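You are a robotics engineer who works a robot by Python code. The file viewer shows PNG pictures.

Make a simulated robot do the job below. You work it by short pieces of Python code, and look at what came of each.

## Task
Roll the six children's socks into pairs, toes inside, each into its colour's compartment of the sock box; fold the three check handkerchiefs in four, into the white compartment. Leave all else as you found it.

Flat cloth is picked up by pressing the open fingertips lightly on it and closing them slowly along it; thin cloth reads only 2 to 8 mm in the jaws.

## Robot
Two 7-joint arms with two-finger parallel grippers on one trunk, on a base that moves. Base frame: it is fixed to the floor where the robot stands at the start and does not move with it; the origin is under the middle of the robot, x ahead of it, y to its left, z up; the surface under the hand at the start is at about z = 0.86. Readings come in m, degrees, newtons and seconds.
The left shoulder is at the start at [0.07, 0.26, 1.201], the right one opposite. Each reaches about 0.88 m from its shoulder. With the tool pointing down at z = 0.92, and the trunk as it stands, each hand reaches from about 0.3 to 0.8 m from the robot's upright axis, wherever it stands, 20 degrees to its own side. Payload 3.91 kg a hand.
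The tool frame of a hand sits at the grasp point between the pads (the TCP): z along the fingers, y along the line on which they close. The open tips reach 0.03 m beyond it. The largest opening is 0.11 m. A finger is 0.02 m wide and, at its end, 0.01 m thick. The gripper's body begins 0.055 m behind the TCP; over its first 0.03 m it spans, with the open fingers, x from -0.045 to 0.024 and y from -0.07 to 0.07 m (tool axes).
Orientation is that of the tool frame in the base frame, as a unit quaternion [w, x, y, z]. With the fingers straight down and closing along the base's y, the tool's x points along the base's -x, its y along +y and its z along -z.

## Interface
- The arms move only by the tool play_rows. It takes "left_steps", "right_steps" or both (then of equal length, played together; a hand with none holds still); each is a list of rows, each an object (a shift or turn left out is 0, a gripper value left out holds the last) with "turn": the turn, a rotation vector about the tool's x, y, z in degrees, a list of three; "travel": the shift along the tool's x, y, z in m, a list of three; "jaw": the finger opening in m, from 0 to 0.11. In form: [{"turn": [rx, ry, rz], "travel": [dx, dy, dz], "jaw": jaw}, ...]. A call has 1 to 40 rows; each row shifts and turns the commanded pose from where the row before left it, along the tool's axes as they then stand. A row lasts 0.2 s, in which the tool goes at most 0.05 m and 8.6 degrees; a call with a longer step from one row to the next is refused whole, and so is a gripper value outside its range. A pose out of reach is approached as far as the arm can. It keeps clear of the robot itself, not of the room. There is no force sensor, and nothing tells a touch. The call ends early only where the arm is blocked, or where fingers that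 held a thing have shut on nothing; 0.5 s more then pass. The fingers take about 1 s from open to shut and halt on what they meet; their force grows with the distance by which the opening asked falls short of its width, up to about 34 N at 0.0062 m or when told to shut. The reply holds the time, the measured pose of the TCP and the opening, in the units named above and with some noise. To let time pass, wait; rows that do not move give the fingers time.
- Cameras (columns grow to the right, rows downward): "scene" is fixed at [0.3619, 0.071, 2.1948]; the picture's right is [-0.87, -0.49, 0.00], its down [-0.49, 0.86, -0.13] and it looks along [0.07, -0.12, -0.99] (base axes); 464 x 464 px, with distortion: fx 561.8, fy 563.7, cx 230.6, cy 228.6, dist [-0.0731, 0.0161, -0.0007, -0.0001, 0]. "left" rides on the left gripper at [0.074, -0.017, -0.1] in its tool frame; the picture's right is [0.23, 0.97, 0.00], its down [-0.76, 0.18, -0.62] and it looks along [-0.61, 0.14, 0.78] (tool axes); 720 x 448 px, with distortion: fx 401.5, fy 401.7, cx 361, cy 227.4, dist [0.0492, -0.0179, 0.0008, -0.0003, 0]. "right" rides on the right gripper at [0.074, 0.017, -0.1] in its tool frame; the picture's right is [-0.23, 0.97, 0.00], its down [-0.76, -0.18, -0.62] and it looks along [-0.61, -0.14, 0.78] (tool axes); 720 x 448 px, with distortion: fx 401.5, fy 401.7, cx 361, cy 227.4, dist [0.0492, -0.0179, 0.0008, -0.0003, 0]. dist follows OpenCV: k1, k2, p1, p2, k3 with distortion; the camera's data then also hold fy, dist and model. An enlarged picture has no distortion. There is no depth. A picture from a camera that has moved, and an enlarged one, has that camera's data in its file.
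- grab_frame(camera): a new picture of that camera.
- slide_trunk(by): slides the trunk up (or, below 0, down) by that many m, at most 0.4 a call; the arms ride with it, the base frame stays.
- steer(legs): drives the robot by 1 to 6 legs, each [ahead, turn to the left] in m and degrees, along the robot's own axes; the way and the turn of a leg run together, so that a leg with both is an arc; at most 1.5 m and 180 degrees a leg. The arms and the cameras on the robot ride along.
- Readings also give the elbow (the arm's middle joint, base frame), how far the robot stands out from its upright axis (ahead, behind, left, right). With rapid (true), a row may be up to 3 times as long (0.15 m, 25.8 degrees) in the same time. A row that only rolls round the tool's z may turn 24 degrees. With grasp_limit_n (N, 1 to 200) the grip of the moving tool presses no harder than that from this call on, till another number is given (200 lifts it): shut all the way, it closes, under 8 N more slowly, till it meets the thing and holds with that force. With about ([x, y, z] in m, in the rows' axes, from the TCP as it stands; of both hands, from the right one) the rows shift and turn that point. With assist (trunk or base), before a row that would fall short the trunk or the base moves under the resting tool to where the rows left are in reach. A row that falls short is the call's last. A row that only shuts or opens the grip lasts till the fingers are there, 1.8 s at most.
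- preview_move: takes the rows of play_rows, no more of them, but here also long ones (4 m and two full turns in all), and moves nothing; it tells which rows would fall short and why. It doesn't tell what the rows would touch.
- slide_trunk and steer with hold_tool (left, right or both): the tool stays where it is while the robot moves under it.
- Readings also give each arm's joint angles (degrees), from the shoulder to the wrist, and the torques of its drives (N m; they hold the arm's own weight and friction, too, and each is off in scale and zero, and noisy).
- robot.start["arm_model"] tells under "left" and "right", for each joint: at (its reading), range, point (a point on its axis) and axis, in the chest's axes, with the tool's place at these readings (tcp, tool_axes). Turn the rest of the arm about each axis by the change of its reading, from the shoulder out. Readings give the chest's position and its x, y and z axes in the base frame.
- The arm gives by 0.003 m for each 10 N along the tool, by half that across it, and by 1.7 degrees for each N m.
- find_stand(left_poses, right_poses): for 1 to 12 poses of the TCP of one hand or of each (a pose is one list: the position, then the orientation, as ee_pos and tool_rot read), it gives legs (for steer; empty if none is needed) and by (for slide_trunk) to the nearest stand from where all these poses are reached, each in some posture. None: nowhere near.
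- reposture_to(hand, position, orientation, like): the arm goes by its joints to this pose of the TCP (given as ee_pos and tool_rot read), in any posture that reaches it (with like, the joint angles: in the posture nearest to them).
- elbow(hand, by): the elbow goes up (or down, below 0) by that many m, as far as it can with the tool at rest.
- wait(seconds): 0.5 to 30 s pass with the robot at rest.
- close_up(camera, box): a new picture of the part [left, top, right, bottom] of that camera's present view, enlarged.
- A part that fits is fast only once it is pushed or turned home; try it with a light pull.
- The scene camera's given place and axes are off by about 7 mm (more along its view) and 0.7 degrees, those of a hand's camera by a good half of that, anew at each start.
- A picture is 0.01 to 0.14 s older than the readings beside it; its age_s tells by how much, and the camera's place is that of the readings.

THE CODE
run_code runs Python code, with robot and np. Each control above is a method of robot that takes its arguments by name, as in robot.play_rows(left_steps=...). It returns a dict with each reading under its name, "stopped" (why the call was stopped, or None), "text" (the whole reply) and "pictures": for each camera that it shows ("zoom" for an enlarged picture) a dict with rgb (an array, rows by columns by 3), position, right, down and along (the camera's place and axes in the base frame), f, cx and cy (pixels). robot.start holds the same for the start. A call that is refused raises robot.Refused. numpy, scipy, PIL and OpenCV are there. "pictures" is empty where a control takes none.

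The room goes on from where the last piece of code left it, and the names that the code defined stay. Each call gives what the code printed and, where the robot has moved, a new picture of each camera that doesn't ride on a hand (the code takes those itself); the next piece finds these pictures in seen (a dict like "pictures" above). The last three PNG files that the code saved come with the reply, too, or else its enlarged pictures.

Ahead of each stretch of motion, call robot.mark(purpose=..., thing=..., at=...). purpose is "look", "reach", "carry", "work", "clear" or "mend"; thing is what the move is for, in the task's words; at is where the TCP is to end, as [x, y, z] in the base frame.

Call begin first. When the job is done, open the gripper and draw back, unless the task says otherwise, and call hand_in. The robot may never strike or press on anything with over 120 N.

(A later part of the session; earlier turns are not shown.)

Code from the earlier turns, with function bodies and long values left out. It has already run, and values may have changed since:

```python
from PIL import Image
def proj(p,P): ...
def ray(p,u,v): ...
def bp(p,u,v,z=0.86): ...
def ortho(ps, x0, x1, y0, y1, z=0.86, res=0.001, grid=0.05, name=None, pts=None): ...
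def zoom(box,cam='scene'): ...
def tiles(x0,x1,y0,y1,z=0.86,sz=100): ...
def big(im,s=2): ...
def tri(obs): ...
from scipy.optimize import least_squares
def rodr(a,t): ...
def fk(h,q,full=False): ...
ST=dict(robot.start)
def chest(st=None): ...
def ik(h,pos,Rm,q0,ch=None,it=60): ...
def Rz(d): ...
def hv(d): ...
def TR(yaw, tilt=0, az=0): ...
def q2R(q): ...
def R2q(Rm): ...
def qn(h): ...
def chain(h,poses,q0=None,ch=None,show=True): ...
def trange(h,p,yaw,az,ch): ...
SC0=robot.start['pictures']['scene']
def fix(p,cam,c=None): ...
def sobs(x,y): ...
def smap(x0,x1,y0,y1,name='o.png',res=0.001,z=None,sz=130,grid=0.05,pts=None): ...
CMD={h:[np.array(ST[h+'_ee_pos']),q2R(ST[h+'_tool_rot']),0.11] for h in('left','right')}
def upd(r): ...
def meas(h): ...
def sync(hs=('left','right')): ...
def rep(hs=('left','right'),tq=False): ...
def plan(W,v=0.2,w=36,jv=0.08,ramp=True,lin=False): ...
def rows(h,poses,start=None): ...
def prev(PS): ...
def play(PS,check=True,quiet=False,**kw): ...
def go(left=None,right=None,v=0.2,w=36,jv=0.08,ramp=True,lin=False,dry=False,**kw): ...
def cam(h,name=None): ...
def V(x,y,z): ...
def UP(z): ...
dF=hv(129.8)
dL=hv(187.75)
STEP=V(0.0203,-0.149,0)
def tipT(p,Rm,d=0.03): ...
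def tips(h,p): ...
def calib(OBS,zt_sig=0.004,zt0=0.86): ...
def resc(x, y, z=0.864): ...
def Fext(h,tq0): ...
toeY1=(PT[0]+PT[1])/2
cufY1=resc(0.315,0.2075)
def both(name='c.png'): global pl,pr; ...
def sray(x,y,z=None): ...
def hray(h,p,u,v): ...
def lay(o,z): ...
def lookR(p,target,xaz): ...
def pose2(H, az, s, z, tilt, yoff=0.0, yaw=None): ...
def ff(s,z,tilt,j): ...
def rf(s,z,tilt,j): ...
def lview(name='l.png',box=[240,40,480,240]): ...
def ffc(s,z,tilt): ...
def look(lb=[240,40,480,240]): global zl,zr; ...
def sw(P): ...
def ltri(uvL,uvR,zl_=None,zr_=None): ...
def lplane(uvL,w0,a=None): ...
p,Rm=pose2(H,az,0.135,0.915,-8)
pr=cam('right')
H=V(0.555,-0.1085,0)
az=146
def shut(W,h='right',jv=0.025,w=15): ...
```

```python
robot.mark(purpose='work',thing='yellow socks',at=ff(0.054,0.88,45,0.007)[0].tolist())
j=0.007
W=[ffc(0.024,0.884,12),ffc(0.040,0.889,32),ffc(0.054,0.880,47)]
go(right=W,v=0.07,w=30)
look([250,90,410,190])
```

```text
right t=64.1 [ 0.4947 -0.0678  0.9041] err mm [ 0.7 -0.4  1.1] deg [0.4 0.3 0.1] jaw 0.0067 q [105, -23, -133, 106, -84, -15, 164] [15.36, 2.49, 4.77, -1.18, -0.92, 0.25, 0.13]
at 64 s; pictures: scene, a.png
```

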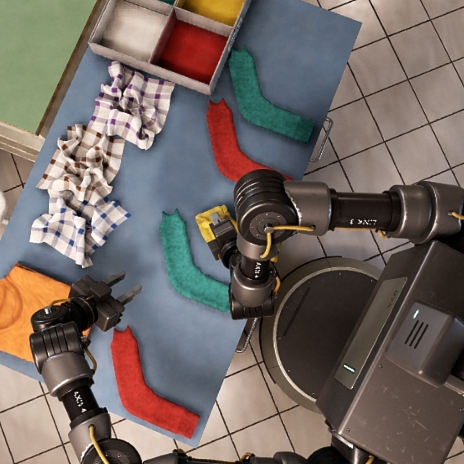

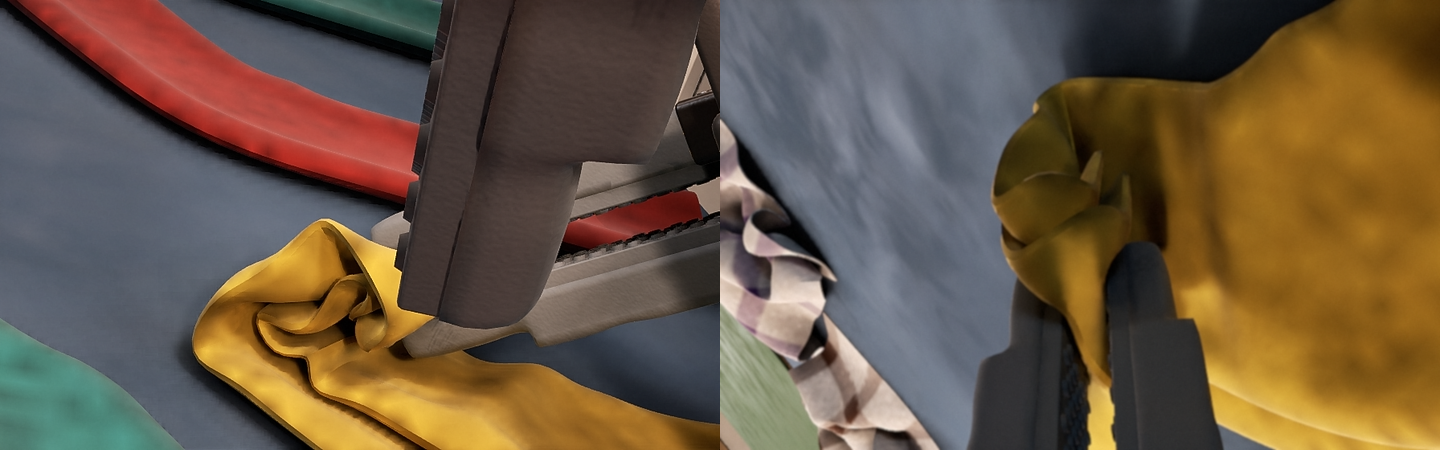

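```python
CMD['right'][2]=0.007
W=[rf(0.054,0.887,36,0.015),rf(0.061,0.884,15,0.026),rf(0.066,0.878,-4,0.034),rf(0.067,0.8715,-8,0.034)]
go(right=W,v=0.05,w=30,jv=0.03,grasp_limit_n=200)
look([250,90,410,190]);Image.open('a.png').save('b.png')
go(right=[rf(0.067,0.886,-8,0.034)],v=0.03)
look([250,90,410,190])
```

```text
right t=66.8 [ 0.4883 -0.0631  0.9047] err mm [-0.7  0.9  1.1] deg [ 0.2  0.  -0.1] jaw 0.0328 q [102, 8, -117, 97, -59, 16, 123] [20.03, 1.16, 6.25, -2.17, 0.23, 0.46, 0.1]
  right t=68.4 [ 0.4885 -0.0635  0.9188] err mm [-0.5  0.5  0.7] deg [ 0.  0. -0.] jaw 0.0328 q [104, 9, -116, 98, -60, 17, 123] [19.8, 1.59, 7.0, -2.88, 0.28, 0.45, 0.21]
at 68 s; pictures: scene, b.png, a.png
```

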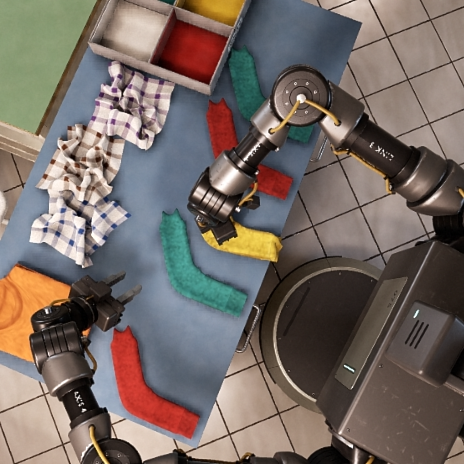

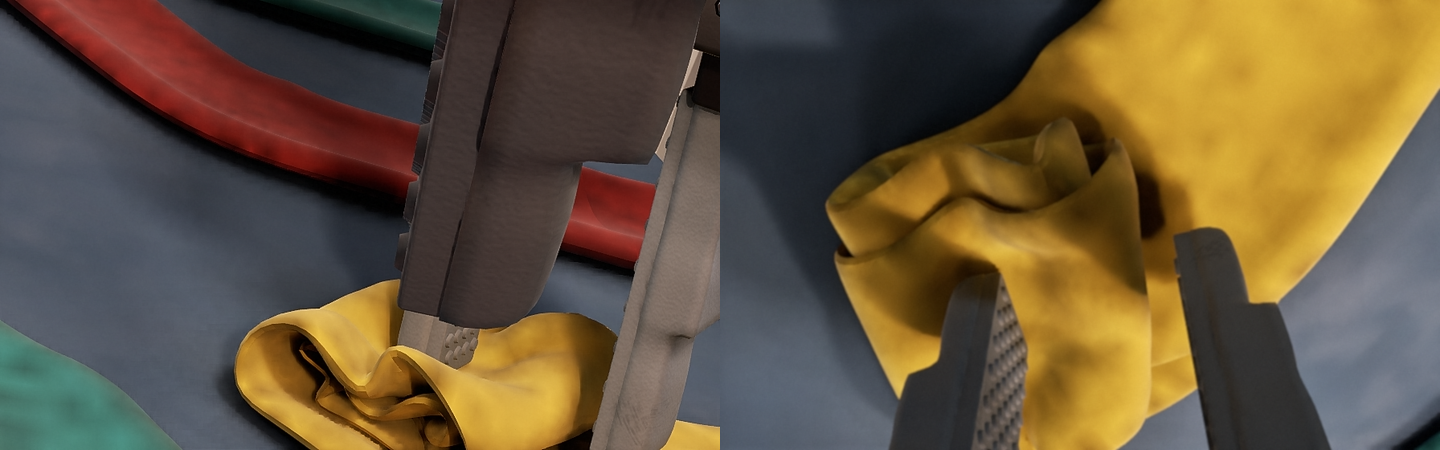

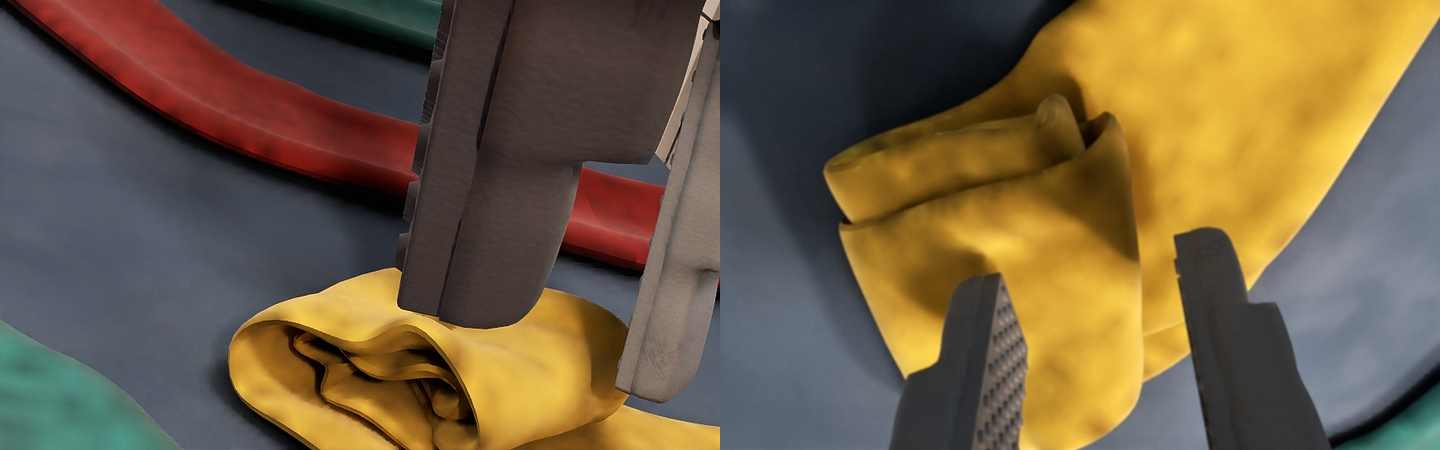

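```python
z=zoom([260,70,372,140],'left');Image.fromarray(z['rgb'][::-1,::-1]).save('l.png')
z2=zoom([230,40,430,200],'right');Image.fromarray(z2['rgb']).save('r.png')
pr=cam('right')
ortho([fix(pr,'right')],0.42,0.60,-0.16,0.02,z=0.876,res=0.0004,grid=0.02,name='b.png');
```

```text
at 68 s; pictures: l.png, r.png, b.png
```

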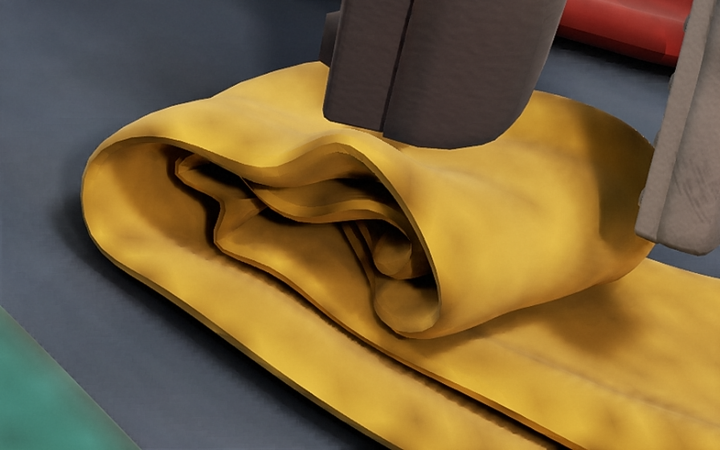

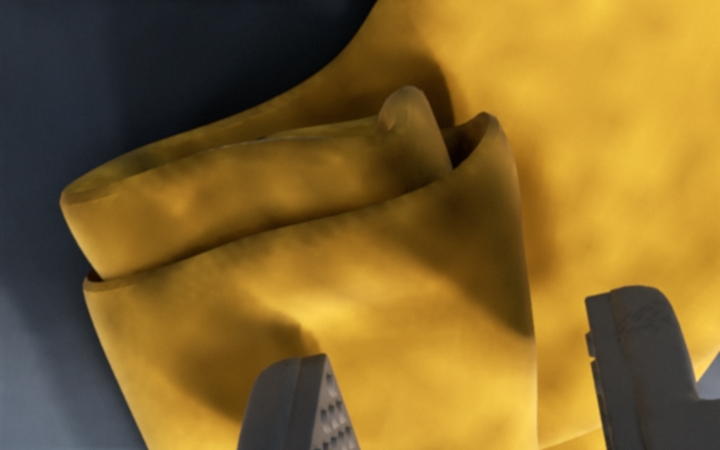

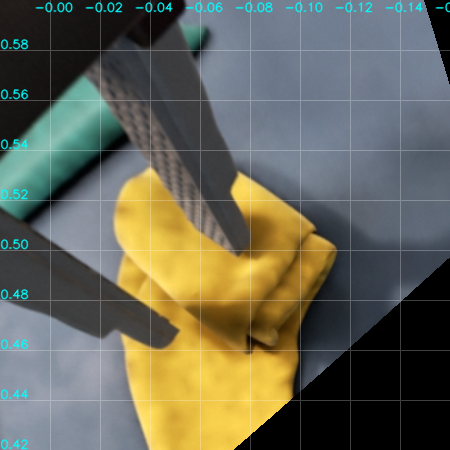

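```python
CMD['right'][2]=0.033
go(right=[rf(0.064,0.897,-10,0.04)],v=0.03)
look([240,70,400,170])
```

```text
right t=69.4 [ 0.4901 -0.0646  0.9303] err mm [0.2 0.  0.3] deg [ 0.1 -0.1  0. ] jaw 0.0398 q [104, 10, -116, 97, -60, 20, 122] [20.25, 1.91, 7.08, -2.52, 0.11, 0.46, 0.21]
at 69 s; pictures: scene, a.png
```

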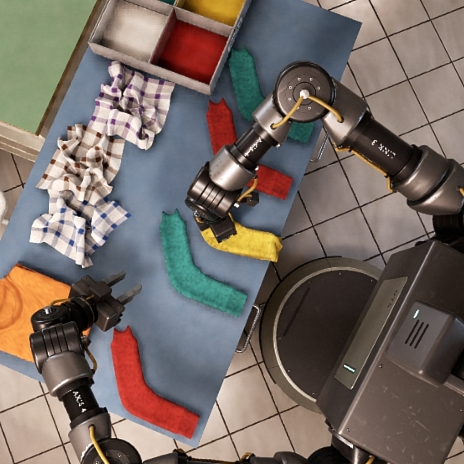

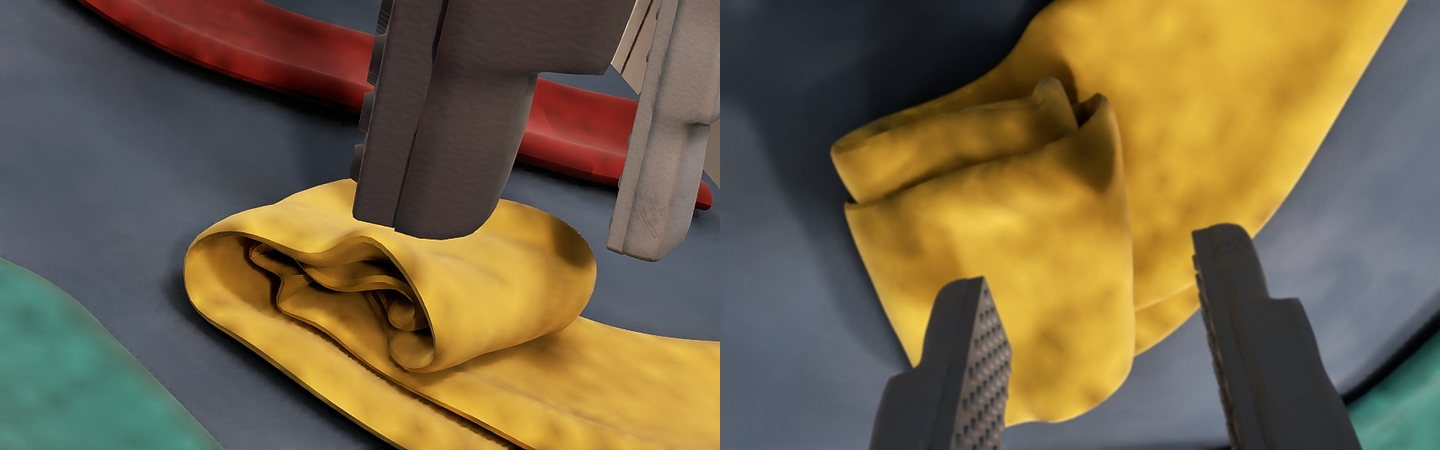

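```python
H=V(0.5235,-0.0837,0);az=146
go(right=[ff(0.036,0.899,-11,0.044),ff(0.031,0.886,-11,0.044),ff(0.031,0.8695,-10,0.044)],v=0.06,w=25,jv=0.05)
look([240,70,400,170]);Image.open('a.png').save('b.png')
def shut(W,h='right',jv=0.022,w=15,lim=10):
    go(**{h:W},jv=jv,w=w,ramp=False,lin=True,quiet=True,grasp_limit_n=lim);go(**{h:[(None,None,0.0)]},ramp=False,jv=0.2)
shut([ff(0.031,0.870,-9,0.03),ff(0.031,0.871,3,0.015)])
look([240,70,400,170])
```

```text
right t=71.3 [ 0.5197 -0.0813  0.8973] err mm [-0.4  0.1  2.1] deg [0.  0.3 0.2] jaw 0.044 q [101, 9, -120, 89, -58, 21, 115] [20.48, 1.73, 6.48, -3.01, 0.15, 0.03, 0.09]
  right t=74.4 [ 0.5028 -0.0697  0.9025] err mm [ 0.1 -0.   1.1] deg [ 0.   0.2 -0.2] jaw 0.007 q [104, 5, -119, 99, -62, 7, 126] [18.86, 2.13, 6.53, -2.14, 0.05, 0.13, 0.14]
at 74 s; pictures: scene, b.png, a.png
```

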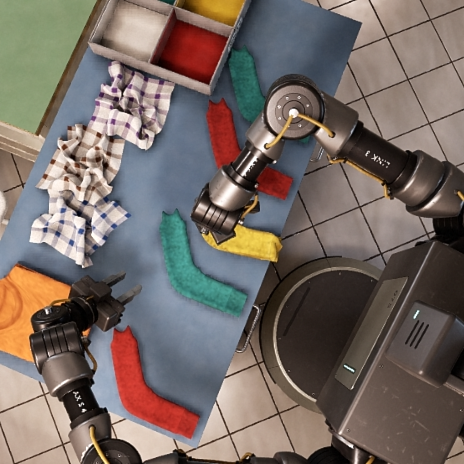

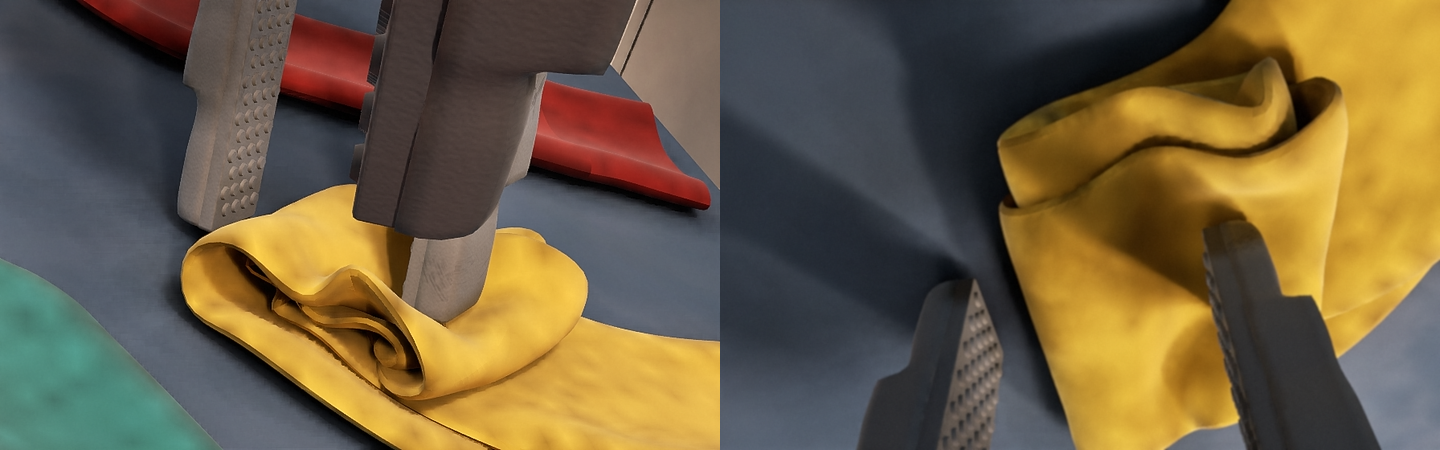

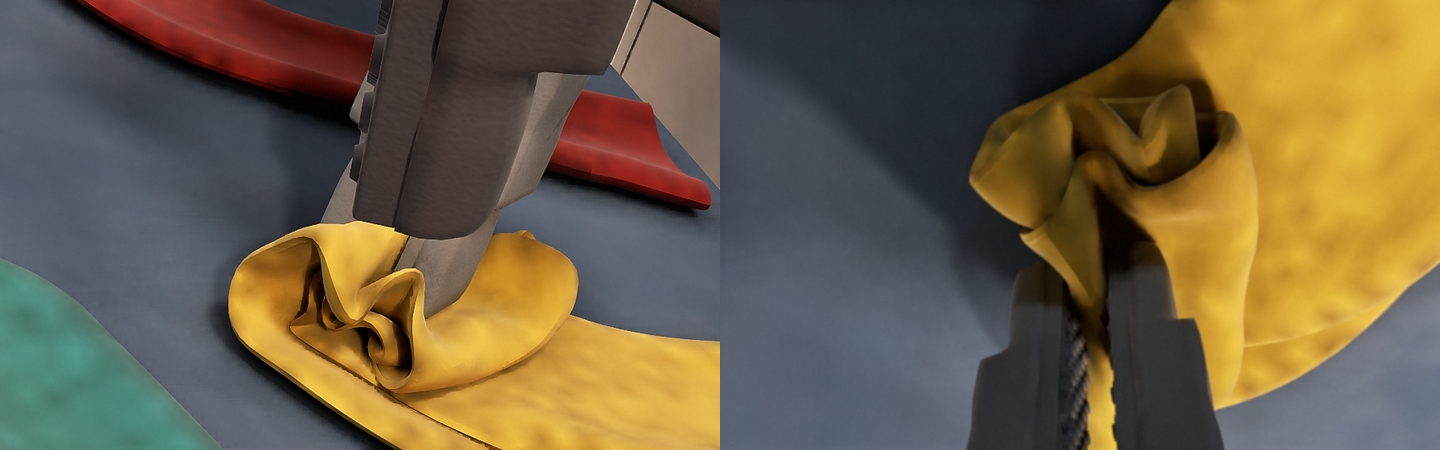

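```python
def fw(x,y,z,tilt,a,j=0.007,side=1): return pose2(V(x,y,0),a,0,z,tilt,yoff=side*j/2)
W=[fw(0.492,-0.064,0.893,10,152),fw(0.470,-0.059,0.905,28,170)]
W2=[fw(0.448,-0.057,0.887,44,190)]
go(right=W+W2,dry=True)
go(right=W+W2,v=0.07,w=30)
look([220,50,380,150])
```

```text
10 every row is in reach
  right t=77.3 [ 0.43   -0.0599  0.9117] err mm [0.  0.3 0.7] deg [ 0.4  0.2 -0.1] jaw 0.0067 q [108, -21, -136, 135, -80, -49, 155] [15.04, 3.12, 2.57, -0.08, -1.08, -0.09, 0.16]
at 77 s; pictures: scene, a.png
```

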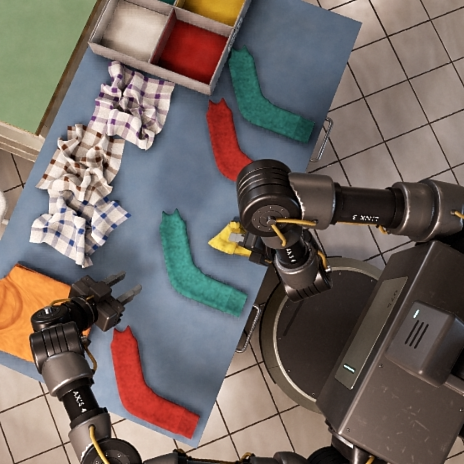

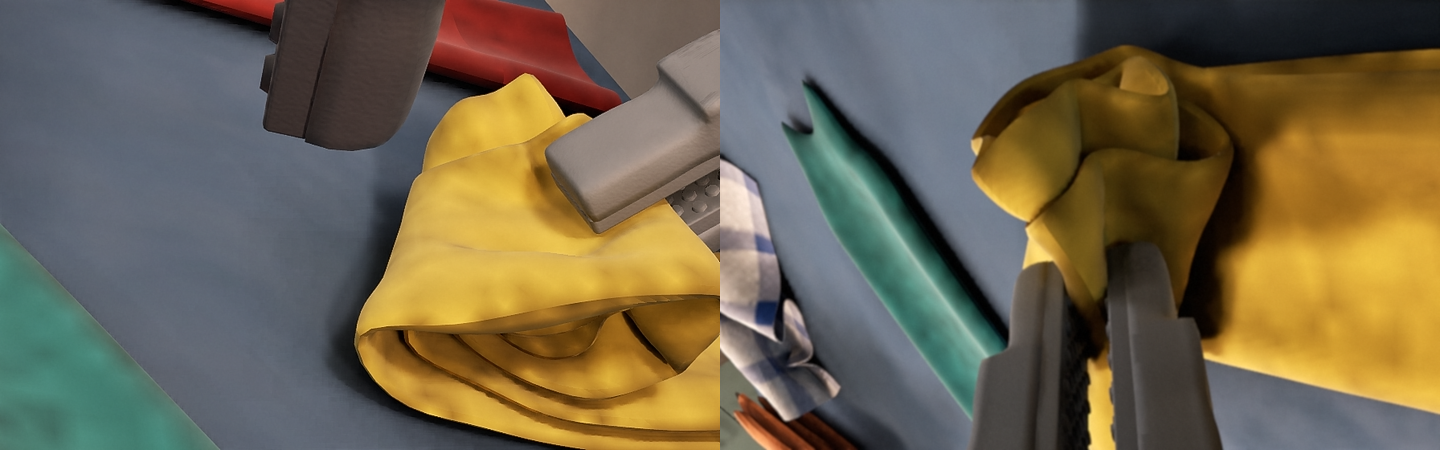

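```python
z=zoom([170,10,346,120],'left');Image.fromarray(z['rgb'][::-1,::-1]).save('l.png')
M=smap(0.36,0.56,-0.16,0.04,res=0.0004,sz=80,grid=0.02,z=0.875)
```

```text
at 77 s; pictures: l.png, o.png
```

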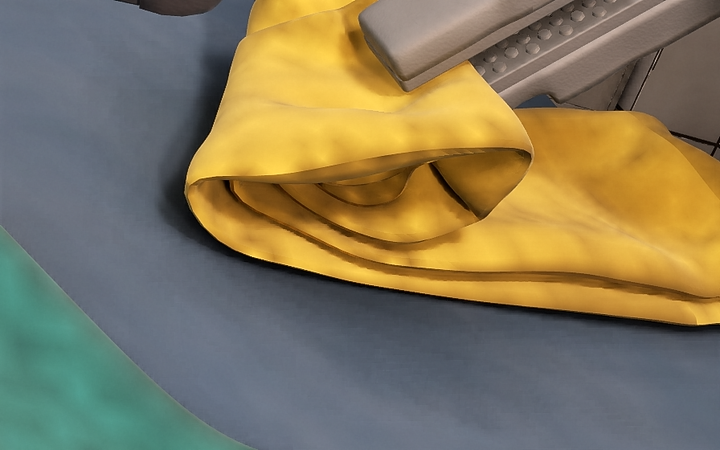

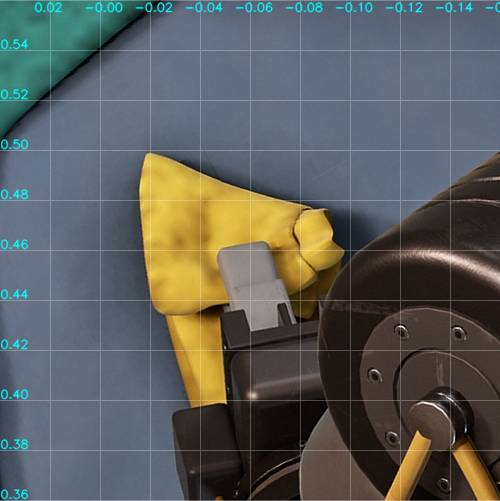

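```python
H=V(0.448,-0.057,0);az=190;CMD['right'][2]=0.007
W=[rf(0.001,0.893,34,0.016),rf(0.007,0.889,14,0.028),rf(0.012,0.880,-4,0.038)]
go(right=W,v=0.05,w=30,jv=0.03,grasp_limit_n=200,quiet=True)
go(right=[rf(0.008,0.90,-6,0.042),rf(-0.02,0.912,-10,0.06)],v=0.05)
z=zoom([170,10,346,120],'left');Image.fromarray(z['rgb'][::-1,::-1]).save('l.png')
pr=cam('right','r.png')
ortho([fix(pr,'right')],0.32,0.54,-0.16,0.04,z=0.877,res=0.0004,grid=0.02,name='b.png');
```

```text
right t=81.1 [ 0.4438 -0.0572  0.9479] err mm [0.1 0.6 1.1] deg [ 0.1 -0.1  0.1] jaw 0.0602 q [110, 4, -118, 104, -60, 23, 88] [18.8, 2.9, 6.72, -2.49, 0.12, 0.26, 0.19]
at 81 s; pictures: scene, l.png, r.png, b.png
```

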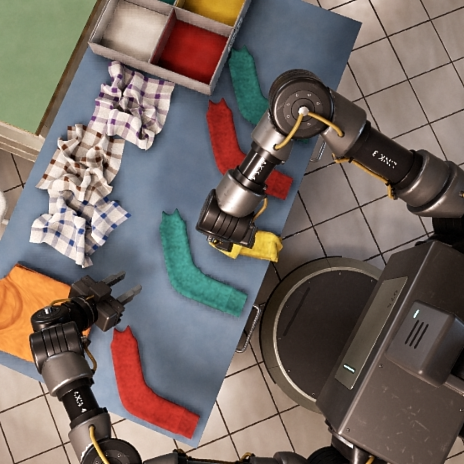

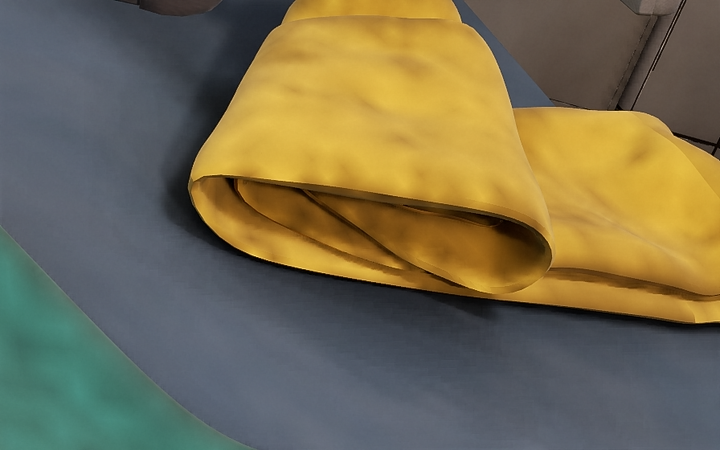

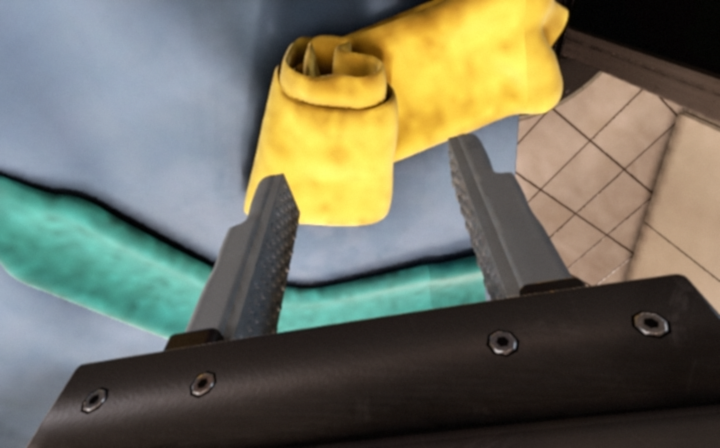

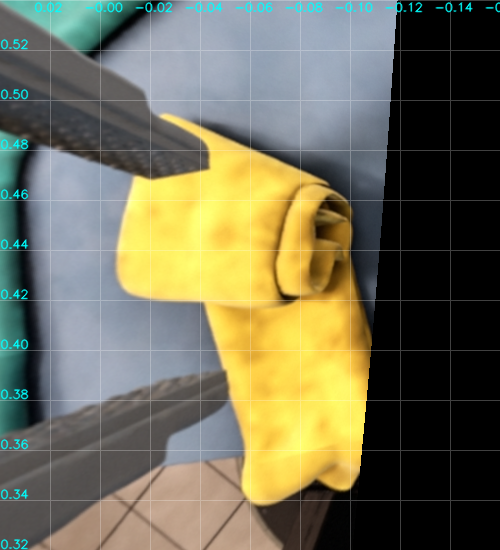

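```python
zb=zoom([240,230,420,410]);Image.fromarray(zb['rgb']).save('a.png')
pl=cam('left','l.png')
ortho([fix(pl,'left')],-1.0,1.0,-2.2,0.2,z=0.0,res=0.003,grid=0.2,name='b.png');
s=fix(SC0,'scene')
for z in(0.15,0.2,0.25,0.3,0.35):
    P=np.array([bp(s,u,v,z)[:2] for u,v in[(259,325),(268,288),(295,263),(335,257),(372,268),(266,362),(285,392),(315,411)]])
    r=least_squares(lambda c:np.linalg.norm(P-c[:2],axis=1)-c[2],[0,0,0.27]);print(z,r.x.round(3),np.abs(r.fun).max().round(3))
```

```text
0.15 [ 0.017 -0.005  0.276] 0.01
0.2 [ 0.026 -0.003  0.269] 0.01
0.25 [ 0.035 -0.001  0.262] 0.01
0.3 [0.043 0.001 0.256] 0.009
0.35 [0.052 0.003 0.249] 0.009
at 81 s; pictures: a.png, l.png, b.png
```

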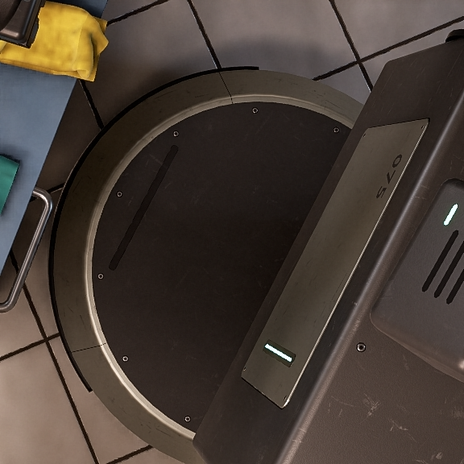

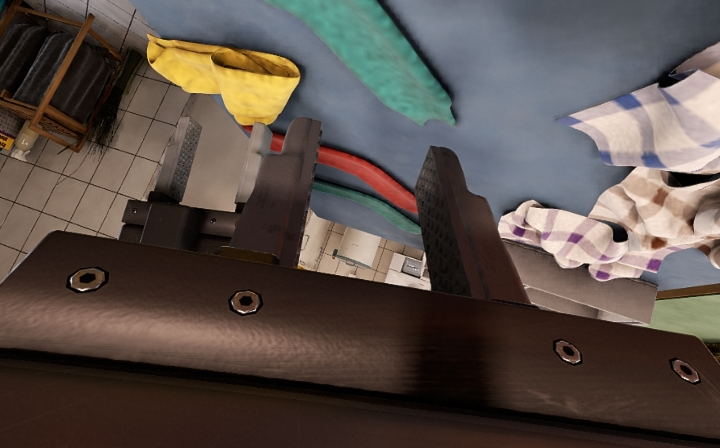

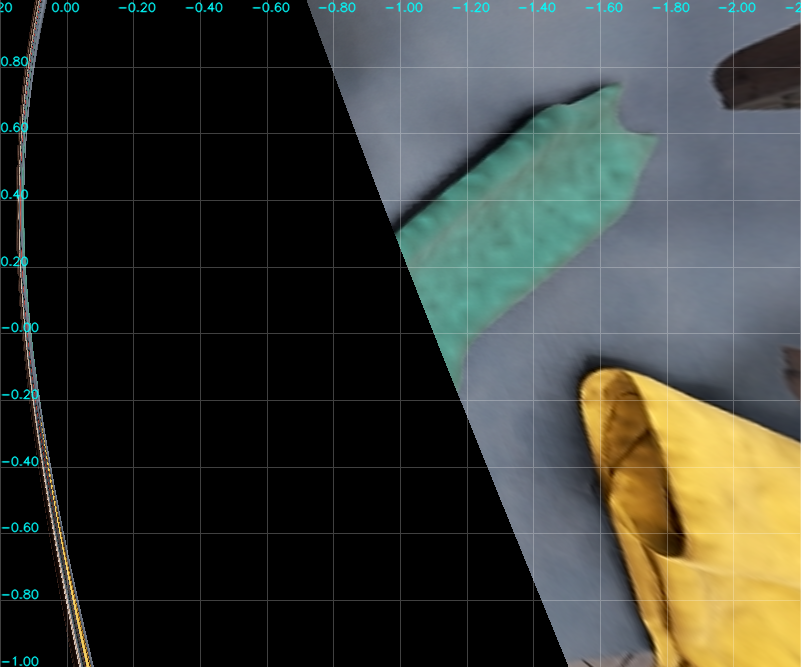

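```python
B0=V(0.672,-0.340,0);bu=hv(7.7);bv=hv(7.7-90)
def box(u,v,z=0): return B0+u*bu+v*bv+UP(z)
def CH(x,y,th,z=1.2): return (V(x,y,z),Rz(th))
def reach(h,p,Rm,ch,q0=None):
    q=np.array(q0 if q0 is not None else ([104,10,-120,90,-62,10,110]),float)
    q,e,a=ik(h,p,Rm,q,ch,it=80);return ('ok ' if e<0.002 and a<1 else 'NO ')+str(q.round(0).astype(int).tolist())
toeG1=toeY1+STEP;cufG1=cufY1+STEP;toeG2=toeY1+4*STEP;cufG2=cufY1+4*STEP;toeR1=toeY1-STEP;cufR1=cufY1-STEP;toeR2=toeY1+3*STEP;cufR2=cufY1+3*STEP
for th in(-3,3,8,18,30,42):
    ch=CH(0.03,-0.22,th);print('heading',th)
    Rm=TR(97.7,20,187.7)
    print(' yellow',reach('right',tipT(box(0.115,0.236,0.9),Rm),Rm,ch),'green',reach('right',tipT(box(0.27,0.236,0.9),Rm),Rm,ch))
    for ln in(0,20):
        Rm=TR(39.8,ln,219.8);Rl=TR(-82.25,ln,97.75)
        print(' lean',ln,'toeG1',reach('right',tipT(toeG1+0.05*dF,Rm),Rm,ch),'cufG2',reach('left',tipT(cufG2-0.04*dL,Rl),Rl,ch),'toeR1',reach('right',tipT(toeR1+0.05*dF,Rm),Rm,ch),'cufR2',reach('left',tipT(cufR2-0.04*dL,Rl),Rl,ch))
```

```text
heading -3
 yellow ok [92, 7, -139, 20, -45, 39, 28] green NO [87, 2, -144, 10, -24, 41, 46]
 lean 0 toeG1 NO [84, -21, -95, 48, -78, 3, 116] cufG2 ok [95, -21, -108, 77, -72, 9, 109] toeR1 NO [72, -21, -88, 54, -76, -2, 118] cufR2 ok [101, -1, -114, 111, -64, 2, 121]
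 lean 20 toeG1 NO [83, -21, -95, 56, -63, -14, 120] cufG2 ok [91, -5, -104, 97, -57, -9, 111] toeR1 NO [62, -21, -88, 59, -32, -32, 97] cufR2 ok [92, 16, -107, 122, -56, -15, 112]
heading 3
 yellow ok [92, 23, -111, 34, -60, 14, 14] green NO [90, 10, -144, 18, -25, 41, 45]
 lean 0 toeG1 NO [87, -21, -100, 44, -77, 8, 119] cufG2 NO [85, -21, -94, 73, -82, -4, 99] toeR1 NO [78, -21, -94, 52, -74, 7, 125] cufR2 ok [101, -7, -113, 105, -64, 4, 115]
 lean 20 toeG1 ok [82, -21, -90, 50, -70, -18, 121] cufG2 ok [90, -12, -103, 90, -58, -6, 105] toeR1 NO [57, -21, -63, 51, -45, -50, 88] cufR2 ok [92, 10, -106, 116, -55, -12, 107]
heading 8
 yellow ok [94, 35, -108, 48, -60, 7, 18] green NO [91, 16, -144, 20, -27, 41, 43]
 lean 0 toeG1 NO [88, -21, -105, 39, -78, 12, 120] cufG2 NO [82, -21, -89, 74, -82, -9, 94] toeR1 NO [79, -21, -95, 48, -69, 7, 128] cufR2 ok [100, -12, -112, 100, -65, 6, 111]
 lean 20 toeG1 ok [87, -14, -98, 62, -67, -13, 133] cufG2 ok [89, -17, -102, 84, -59, -4, 100] toeR1 NO [69, -21, -87, 50, -44, -30, 109] cufR2 ok [92, 5, -106, 111, -55, -9, 103]
heading 18
 yellow ok [95, 55, -106, 65, -62, 1, 22] green NO [85, 23, -144, 3, -34, 50, 34]
 lean 0 toeG1 ok [94, -16, -117, 46, -71, 22, 133] cufG2 NO [74, -21, -83, 78, -82, -19, 85] toeR1 NO [84, -21, -104, 40, -67, 13, 135] cufR2 ok [95, -21, -105, 87, -73, 6, 98]
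 lean 20 toeG1 ok [88, 0, -100, 78, -68, -16, 145] cufG2 NO [82, -21, -97, 77, -64, -3, 86] toeR1 NO [64, -21, -57, 40, -49, -50, 91] cufR2 ok [91, -5, -104, 101, -56, -4, 95]
heading 30
 yellow ok [97, 76, -105, 76, -64, -4, 22] green NO [91, 43, -143, 19, -37, 43, 29]
 lean 0 toeG1 ok [95, 6, -112, 72, -71, 12, 147] cufG2 NO [72, -21, -89, 81, -70, -16, 74] toeR1 NO [95, -21, -141, 40, -35, 39, 168] cufR2 NO [82, -21, -91, 83, -82, -8, 82]
 lean 20 toeG1 ok [90, 16, -103, 94, -70, -19, 158] cufG2 NO [76, -21, -96, 78, -66, -2, 73] toeR1 NO [70, -21, -27, 22, -53, -71, 85] cufR2 ok [89, -18, -102, 88, -58, 1, 84]
heading 42
 yellow ok [99, 97, -101, 81, -68, -7, 18] green ok [90, 58, -141, 15, -43, 45, 21]
 lean 0 toeG1 ok [96, 25, -112, 90, -71, 6, 157] cufG2 NO [73, -21, -100, 90, -57, -13, 72] toeR1 NO [91, -21, -144, 23, -47, 44, 160] cufR2 NO [87, -21, -100, 89, -68, 0, 76]
 lean 20 toeG1 ok [93, 31, -107, 109, -71, -22, 168] cufG2 NO [65, -21, -93, 80, -68, -8, 60] toeR1 NO [94, -21, -144, 35, -45, 25, 167] cufR2 NO [83, -21, -99, 83, -63, 5, 69]
at 81 s; pictures: none, as the robot has not moved
```

```python
for th in(25,32,40):
    ch=CH(0.0,0.0,th);print('heading',th)
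    for a,t in((187.7,20),(170,20),(160,22),(150,22)):
        Rm=TR(a-90,t,a)
        print(' yellow',a,t,[reach('right',tipT(box(0.119,0.222,z),Rm),Rm,ch,[95,60,-110,40,-50,20,40]) for z in(0.89,0.96)])
    Rm=TR(39.8);Rl=TR(-82.25)
    print(' toeR1',reach('right',tipT(toeR1+0.05*dF,Rm),Rm,ch),'cufR1',reach('left',tipT(cufR1-0.04*dL,Rl),Rl,ch))
for th in(10,20,30,45):
    ch=CH(0.05,-0.36,th);print('C heading',th)
    Rm=TR(97.7,20,187.7)
    print(' green',reach('right',tipT(box(0.275,0.236,0.9),Rm),Rm,ch),'white',reach('right',tipT(box(0.275,0.08,0.9),Rm),Rm,ch),'red',reach('right',tipT(box(0.119,0.08,0.9),Rm),Rm,ch))
    for ln in(0,17):
        Rm=TR(39.8,ln,219.8);Rl=TR(-82.25,ln,97.75)
        print(' lean',ln,'toeG1',reach('right',tipT(toeG1+0.05*dF,Rm),Rm,ch),'cufG2',reach('left',tipT(cufG2-0.04*dL,Rl),Rl,ch),'cufR2',reach('left',tipT(cufR2-0.04*dL,Rl),Rl,ch))
```

```text
heading 25
 yellow 187.7 20 ['ok [87, 57, -142, 14, -36, 52, 12]', 'NO [95, 54, -144, 8, -52, 55, -1]']
 yellow 170 20 ['ok [90, 57, -133, 17, -49, 37, 18]', 'ok [101, 56, -141, 17, -56, 40, 14]']
 yellow 160 22 ['ok [90, 59, -115, 22, -57, 18, 18]', 'ok [101, 59, -122, 21, -64, 19, 14]']
 yellow 150 22 ['ok [90, 57, -117, 21, -58, 16, 29]', 'ok [101, 57, -123, 20, -65, 17, 25]']
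 toeR1 ok [95, -21, -133, 39, -62, 37, 143] cufR1 ok [101, 25, -117, 111, -65, 2, 66]
heading 32
 yellow 187.7 20 ['ok [88, 67, -134, 16, -45, 47, 0]', 'ok [98, 64, -144, 9, -56, 53, -8]']
 yellow 170 20 ['ok [90, 69, -120, 21, -56, 27, 6]', 'ok [105, 67, -132, 18, -64, 30, 2]']
 yellow 160 22 ['ok [88, 74, -102, 30, -60, 8, 12]', 'ok [104, 73, -108, 26, -70, 4, 6]']
 yellow 150 22 ['ok [88, 73, -102, 29, -62, 4, 23]', 'ok [103, 72, -107, 27, -71, -1, 17]']
 toeR1 ok [94, -5, -114, 52, -72, 18, 142] cufR1 ok [101, 15, -117, 103, -64, 5, 62]
heading 40
 yellow 187.7 20 ['ok [84, 78, -128, 14, -48, 47, -6]', 'NO [91, 73, -144, 3, -56, 62, -12]']
 yellow 170 20 ['ok [88, 81, -112, 21, -59, 23, 0]', 'ok [112, 77, -136, 12, -68, 29, -6]']
 yellow 160 22 ['ok [85, 87, -99, 34, -60, 8, 12]', 'ok [110, 86, -99, 25, -74, -8, -4]']
 yellow 150 22 ['ok [85, 86, -99, 35, -61, 3, 22]', 'ok [109, 85, -99, 28, -74, -12, 9]']
 toeR1 ok [95, 9, -111, 69, -72, 12, 151] cufR1 ok [100, 5, -117, 93, -64, 9, 55]
C heading 10
 green NO [87, 5, -144, 9, -35, 44, 46] white NO [86, -8, -144, 6, -40, 42, 54] red ok [95, 11, -110, 58, -64, -1, 51]
 lean 0 toeG1 NO [85, -21, -100, 44, -75, 10, 127] cufG2 ok [100, -15, -111, 96, -65, 7, 108] cufR2 ok [102, 6, -116, 118, -63, -1, 107]
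 lean 17 toeG1 NO [81, -21, -92, 49, -61, -18, 124] cufG2 ok [93, -1, -106, 107, -57, -6, 104] cufR2 ok [93, 23, -108, 123, -57, -8, 94]
C heading 20
 green NO [93, 20, -144, 25, -37, 36, 45] white NO [89, 4, -144, 12, -44, 40, 51] red ok [98, 29, -111, 76, -65, -6, 60]
 lean 0 toeG1 NO [98, -21, -132, 51, -45, 31, 156] cufG2 NO [89, -21, -98, 83, -82, 0, 94] cufR2 ok [101, -4, -114, 107, -63, 3, 98]
 lean 17 toeG1 NO [74, -21, -60, 33, -73, -45, 107] cufG2 ok [92, -11, -104, 96, -58, -1, 95] cufR2 ok [94, 11, -108, 113, -56, -3, 87]
C heading 30
 green ok [91, 31, -140, 18, -47, 38, 34] white ok [91, 17, -143, 18, -49, 36, 47] red ok [100, 45, -112, 89, -67, -11, 65]
 lean 0 toeG1 NO [97, -21, -144, 41, -47, 44, 158] cufG2 NO [81, -21, -90, 84, -82, -9, 82] cufR2 ok [100, -14, -112, 97, -65, 7, 88]
 lean 17 toeG1 ok [87, -8, -99, 55, -72, -11, 143] cufG2 ok [88, -21, -99, 85, -64, 0, 83] cufR2 ok [93, 0, -107, 102, -56, 3, 80]
C heading 45
 green ok [94, 66, -106, 44, -63, 4, 18] white ok [95, 54, -107, 51, -65, -1, 36] red ok [104, 71, -113, 103, -72, -16, 68]
 lean 0 toeG1 ok [94, 6, -112, 59, -73, 14, 149] cufG2 NO [85, -21, -100, 90, -67, 0, 73] cufR2 NO [85, -21, -94, 82, -82, -5, 66]
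 lean 17 toeG1 ok [90, 15, -102, 81, -73, -15, 161] cufG2 NO [81, -21, -98, 84, -66, 5, 66] cufR2 ok [92, -17, -105, 85, -59, 10, 67]
at 81 s; pictures: none, as the robot has not moved
```

```python
H=V(0.478,-0.061,0);az=183
robot.mark(purpose='reach',thing='yellow socks',at=ff(0.035,0.873,-12,0.047)[0].tolist())
go(right=[ff(0.036,0.90,-12,0.047),ff(0.036,0.8725,-12,0.047)],v=0.06,w=25,jv=0.05,quiet=True)
shut([ff(0.036,0.873,-11,0.032),ff(0.036,0.874,2,0.016)])
look([170,10,346,120]);Image.open('a.png').save('b.png')
robot.mark(purpose='carry',thing='yellow socks',at=box(0.085,0.222,0.92).tolist())
j=0.009
go(right=[ffc(0.04,0.93,8),fw(0.49,-0.10,1.0,15,178)],v=0.14)
z=zoom([200,60,480,235],'left');Image.fromarray(z['rgb'][::-1,::-1]).save('l.png');pr=cam('right','r.png')
```

```text
right t=86.8 [ 0.4489 -0.0625  0.9046] err mm [-0.1  0.   0.3] deg [ 0.2  0.3 -0.1] jaw 0.0118 q [106, 5, -120, 111, -59, 4, 100] [18.18, 1.07, 5.72, -1.75, -0.11, 0.27, 0.12]
  right t=89.2 [ 0.4861 -0.0998  1.0295] err mm [ 0.5  0.  -0.4] deg [0.  0.1 0.1] jaw 0.0118 q [121, 12, -114, 118, -65, 4, 106] [17.56, 1.89, 6.38, -3.7, -0.11, -0.08, 0.22]
at 90 s; pictures: scene, b.png, l.png, r.png
```

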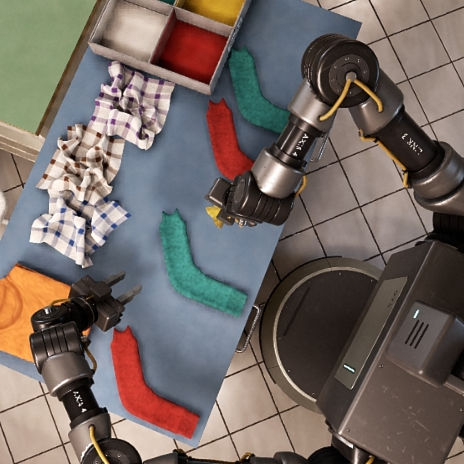

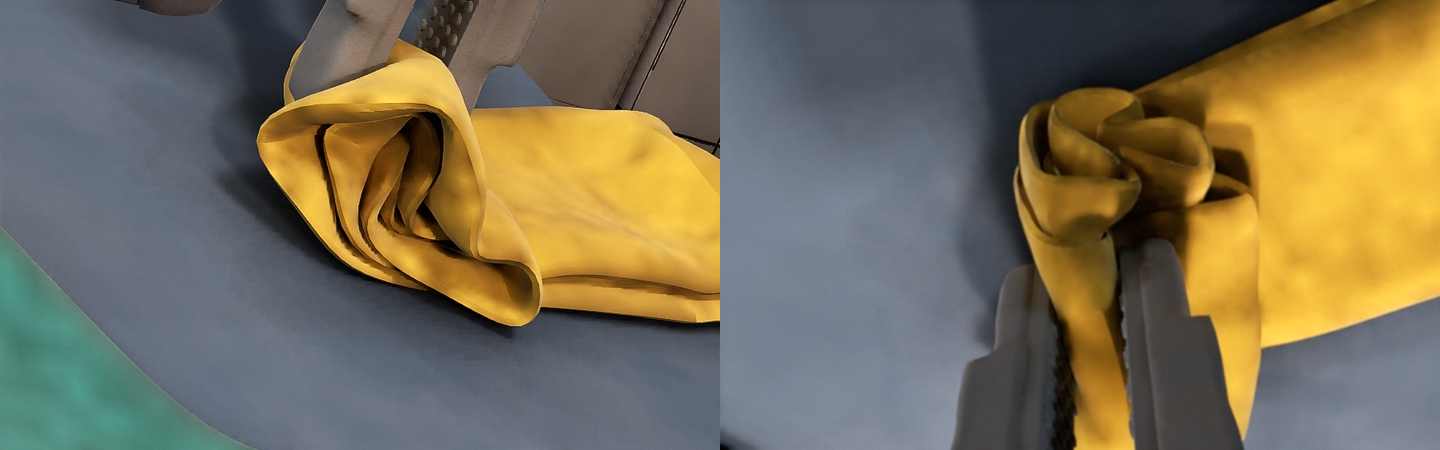

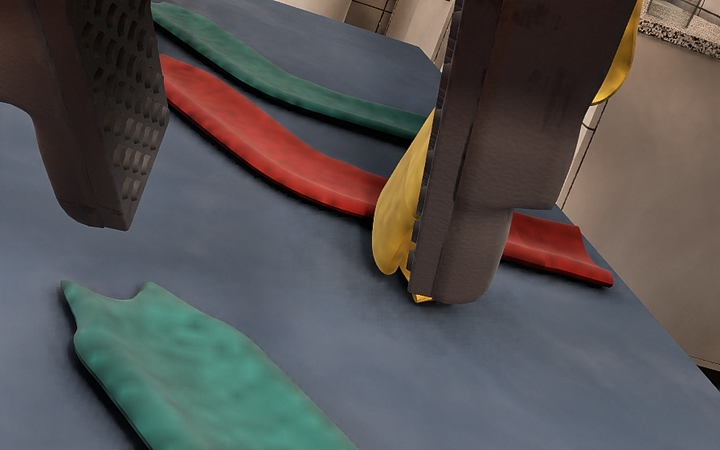

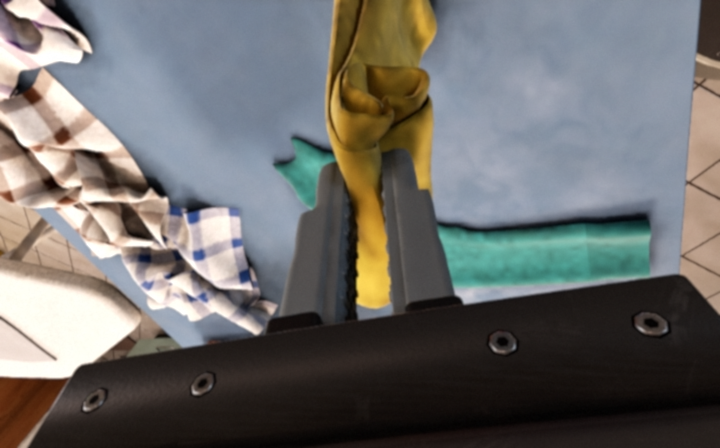

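```python
h_,w_=z['rgb'].shape[:2];o,dv=hray('left',z,w_-1-422,h_-1-302)
for y in(-0.08,-0.1,-0.12): print((o+(y-o[1])/dv[1]*dv).round(3))
def steer(legs,hold=None):
    r=robot.steer(legs=legs,**({'hold_tool':hold} if hold else {}));upd(r);print('steer',r['stopped'],ST['robot x, y, heading'],ST['chest position']);rep();sync()
steer([[0,32]],'right')
H=box(0.114,0.226);az=167;j=0.012
W=[fw(0.58,-0.27,1.075,18,172,j),ffc(0.066,1.07,20)]
go(right=W,dry=True)
go(right=W+[ffc(0.066,0.99,20),ffc(-0.004,0.908,20),ffc(0.03,0.892,21)],dry=True);
```

```text
[ 0.506 -0.08   0.874]
[ 0.501 -0.1    0.866]
[ 0.495 -0.12   0.857]
steer None [-0.0018, -0.0026, 21.5] [0.0002, 0.0005, 1.2015]
  left t=93.8 [0.4994 0.3697 0.9997] err mm [-100.6  209.7   -0.3] deg [ 0.1 -0.1 21.7] jaw 0.0381 q [102, 28, -116, 71, -46, 55, 55] 
  right t=93.8 [ 0.4857 -0.0998  1.03  ] err mm [0.1 0.  0.1] deg [-0.   0.2 -0.1] jaw 0.0118 q [128, 35, -122, 141, -70, 1, 124] 
15 every row is in reach
20 every row is in reach
at 94 s; pictures: scene
```

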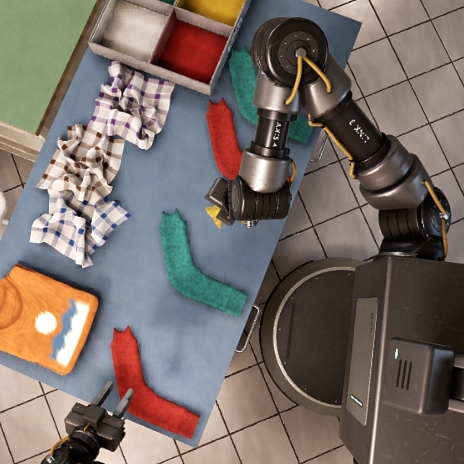

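```python
pl=cam('left');c=proj(fix(pl,'left'),V(0.49,-0.1,0.95));print(c)
bx=[c[0]-110,max(0,c[1]-80),c[0]+110,max(0,c[1]-80)+160]
z=zoom(bx,'left');Image.fromarray(z['rgb'][::-1,::-1]).save('l.png')
z2=zoom([240,0,520,200],'right');Image.fromarray(z2['rgb']).save('r.png')
```

```text
[253.37184906 208.06881501]
at 94 s; pictures: l.png, r.png
```

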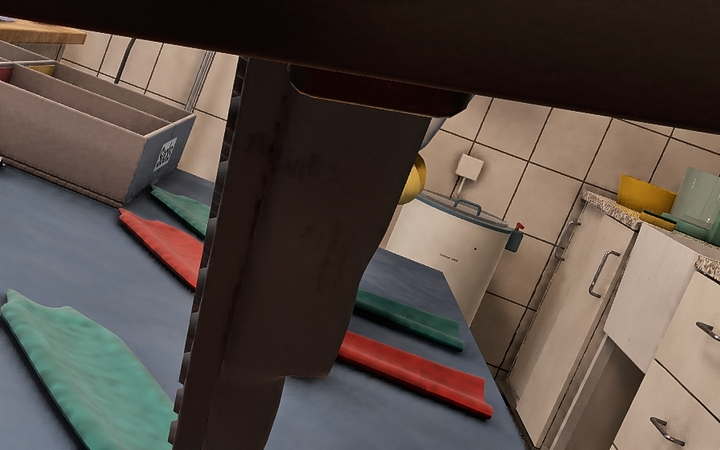

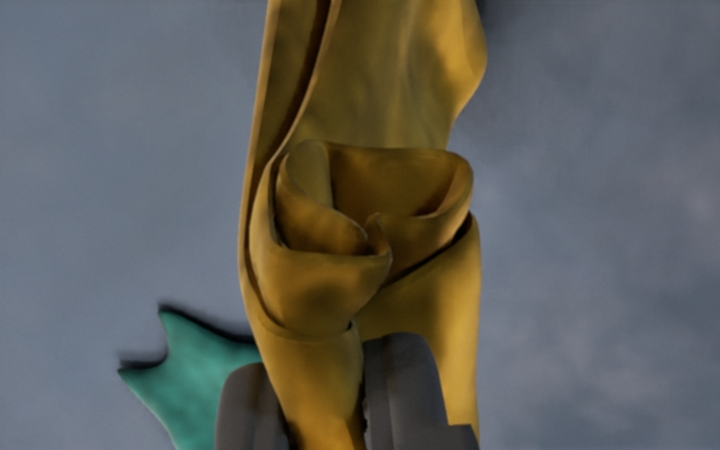

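```python
H=box(0.120,0.228);az=172
W=[fw(0.56,-0.22,1.075,18,175,j),ffc(0.072,1.075,20)]
go(right=W+[ffc(0.072,0.99,20),ffc(-0.004,0.908,20),ffc(0.03,0.892,21)],dry=True)
go(right=W,v=0.2)
pr=cam('right','r.png')
pl=cam('left');c=proj(fix(pl,'left'),box(0.05,0.22,1.0));print(c)
bx=[c[0]-64,max(0,c[1]-40),c[0]+64,max(0,c[1]-40)+80]
z=zoom(bx,'left');Image.fromarray(z['rgb'][::-1,::-1]).save('l.png')
def uvb(P): e=np.asarray(P)-B0;return np.round([e@bu,e@bv],4)
ortho([fix(pr,'right')],0.62,1.02,-0.72,-0.26,z=0.932,res=0.0007,grid=0.05,name='b.png',pts=[box(u,v) for u in(0,0.158,0.316) for v in(0,0.158,0.316)]);
```

```text
21 every row is in reach
  right t=97.2 [ 0.7452 -0.5402  1.1051] err mm [-0.4 -1.  -0.1] deg [-0.2  0.2  0.1] jaw 0.0118 q [132, 62, -138, 43, -76, 18, 8] [13.83, -13.07, 5.18, -2.38, 0.71, 0.12, 0.33]
[324.17429578 282.15018103]
at 99 s; pictures: scene, r.png, l.png, b.png
```

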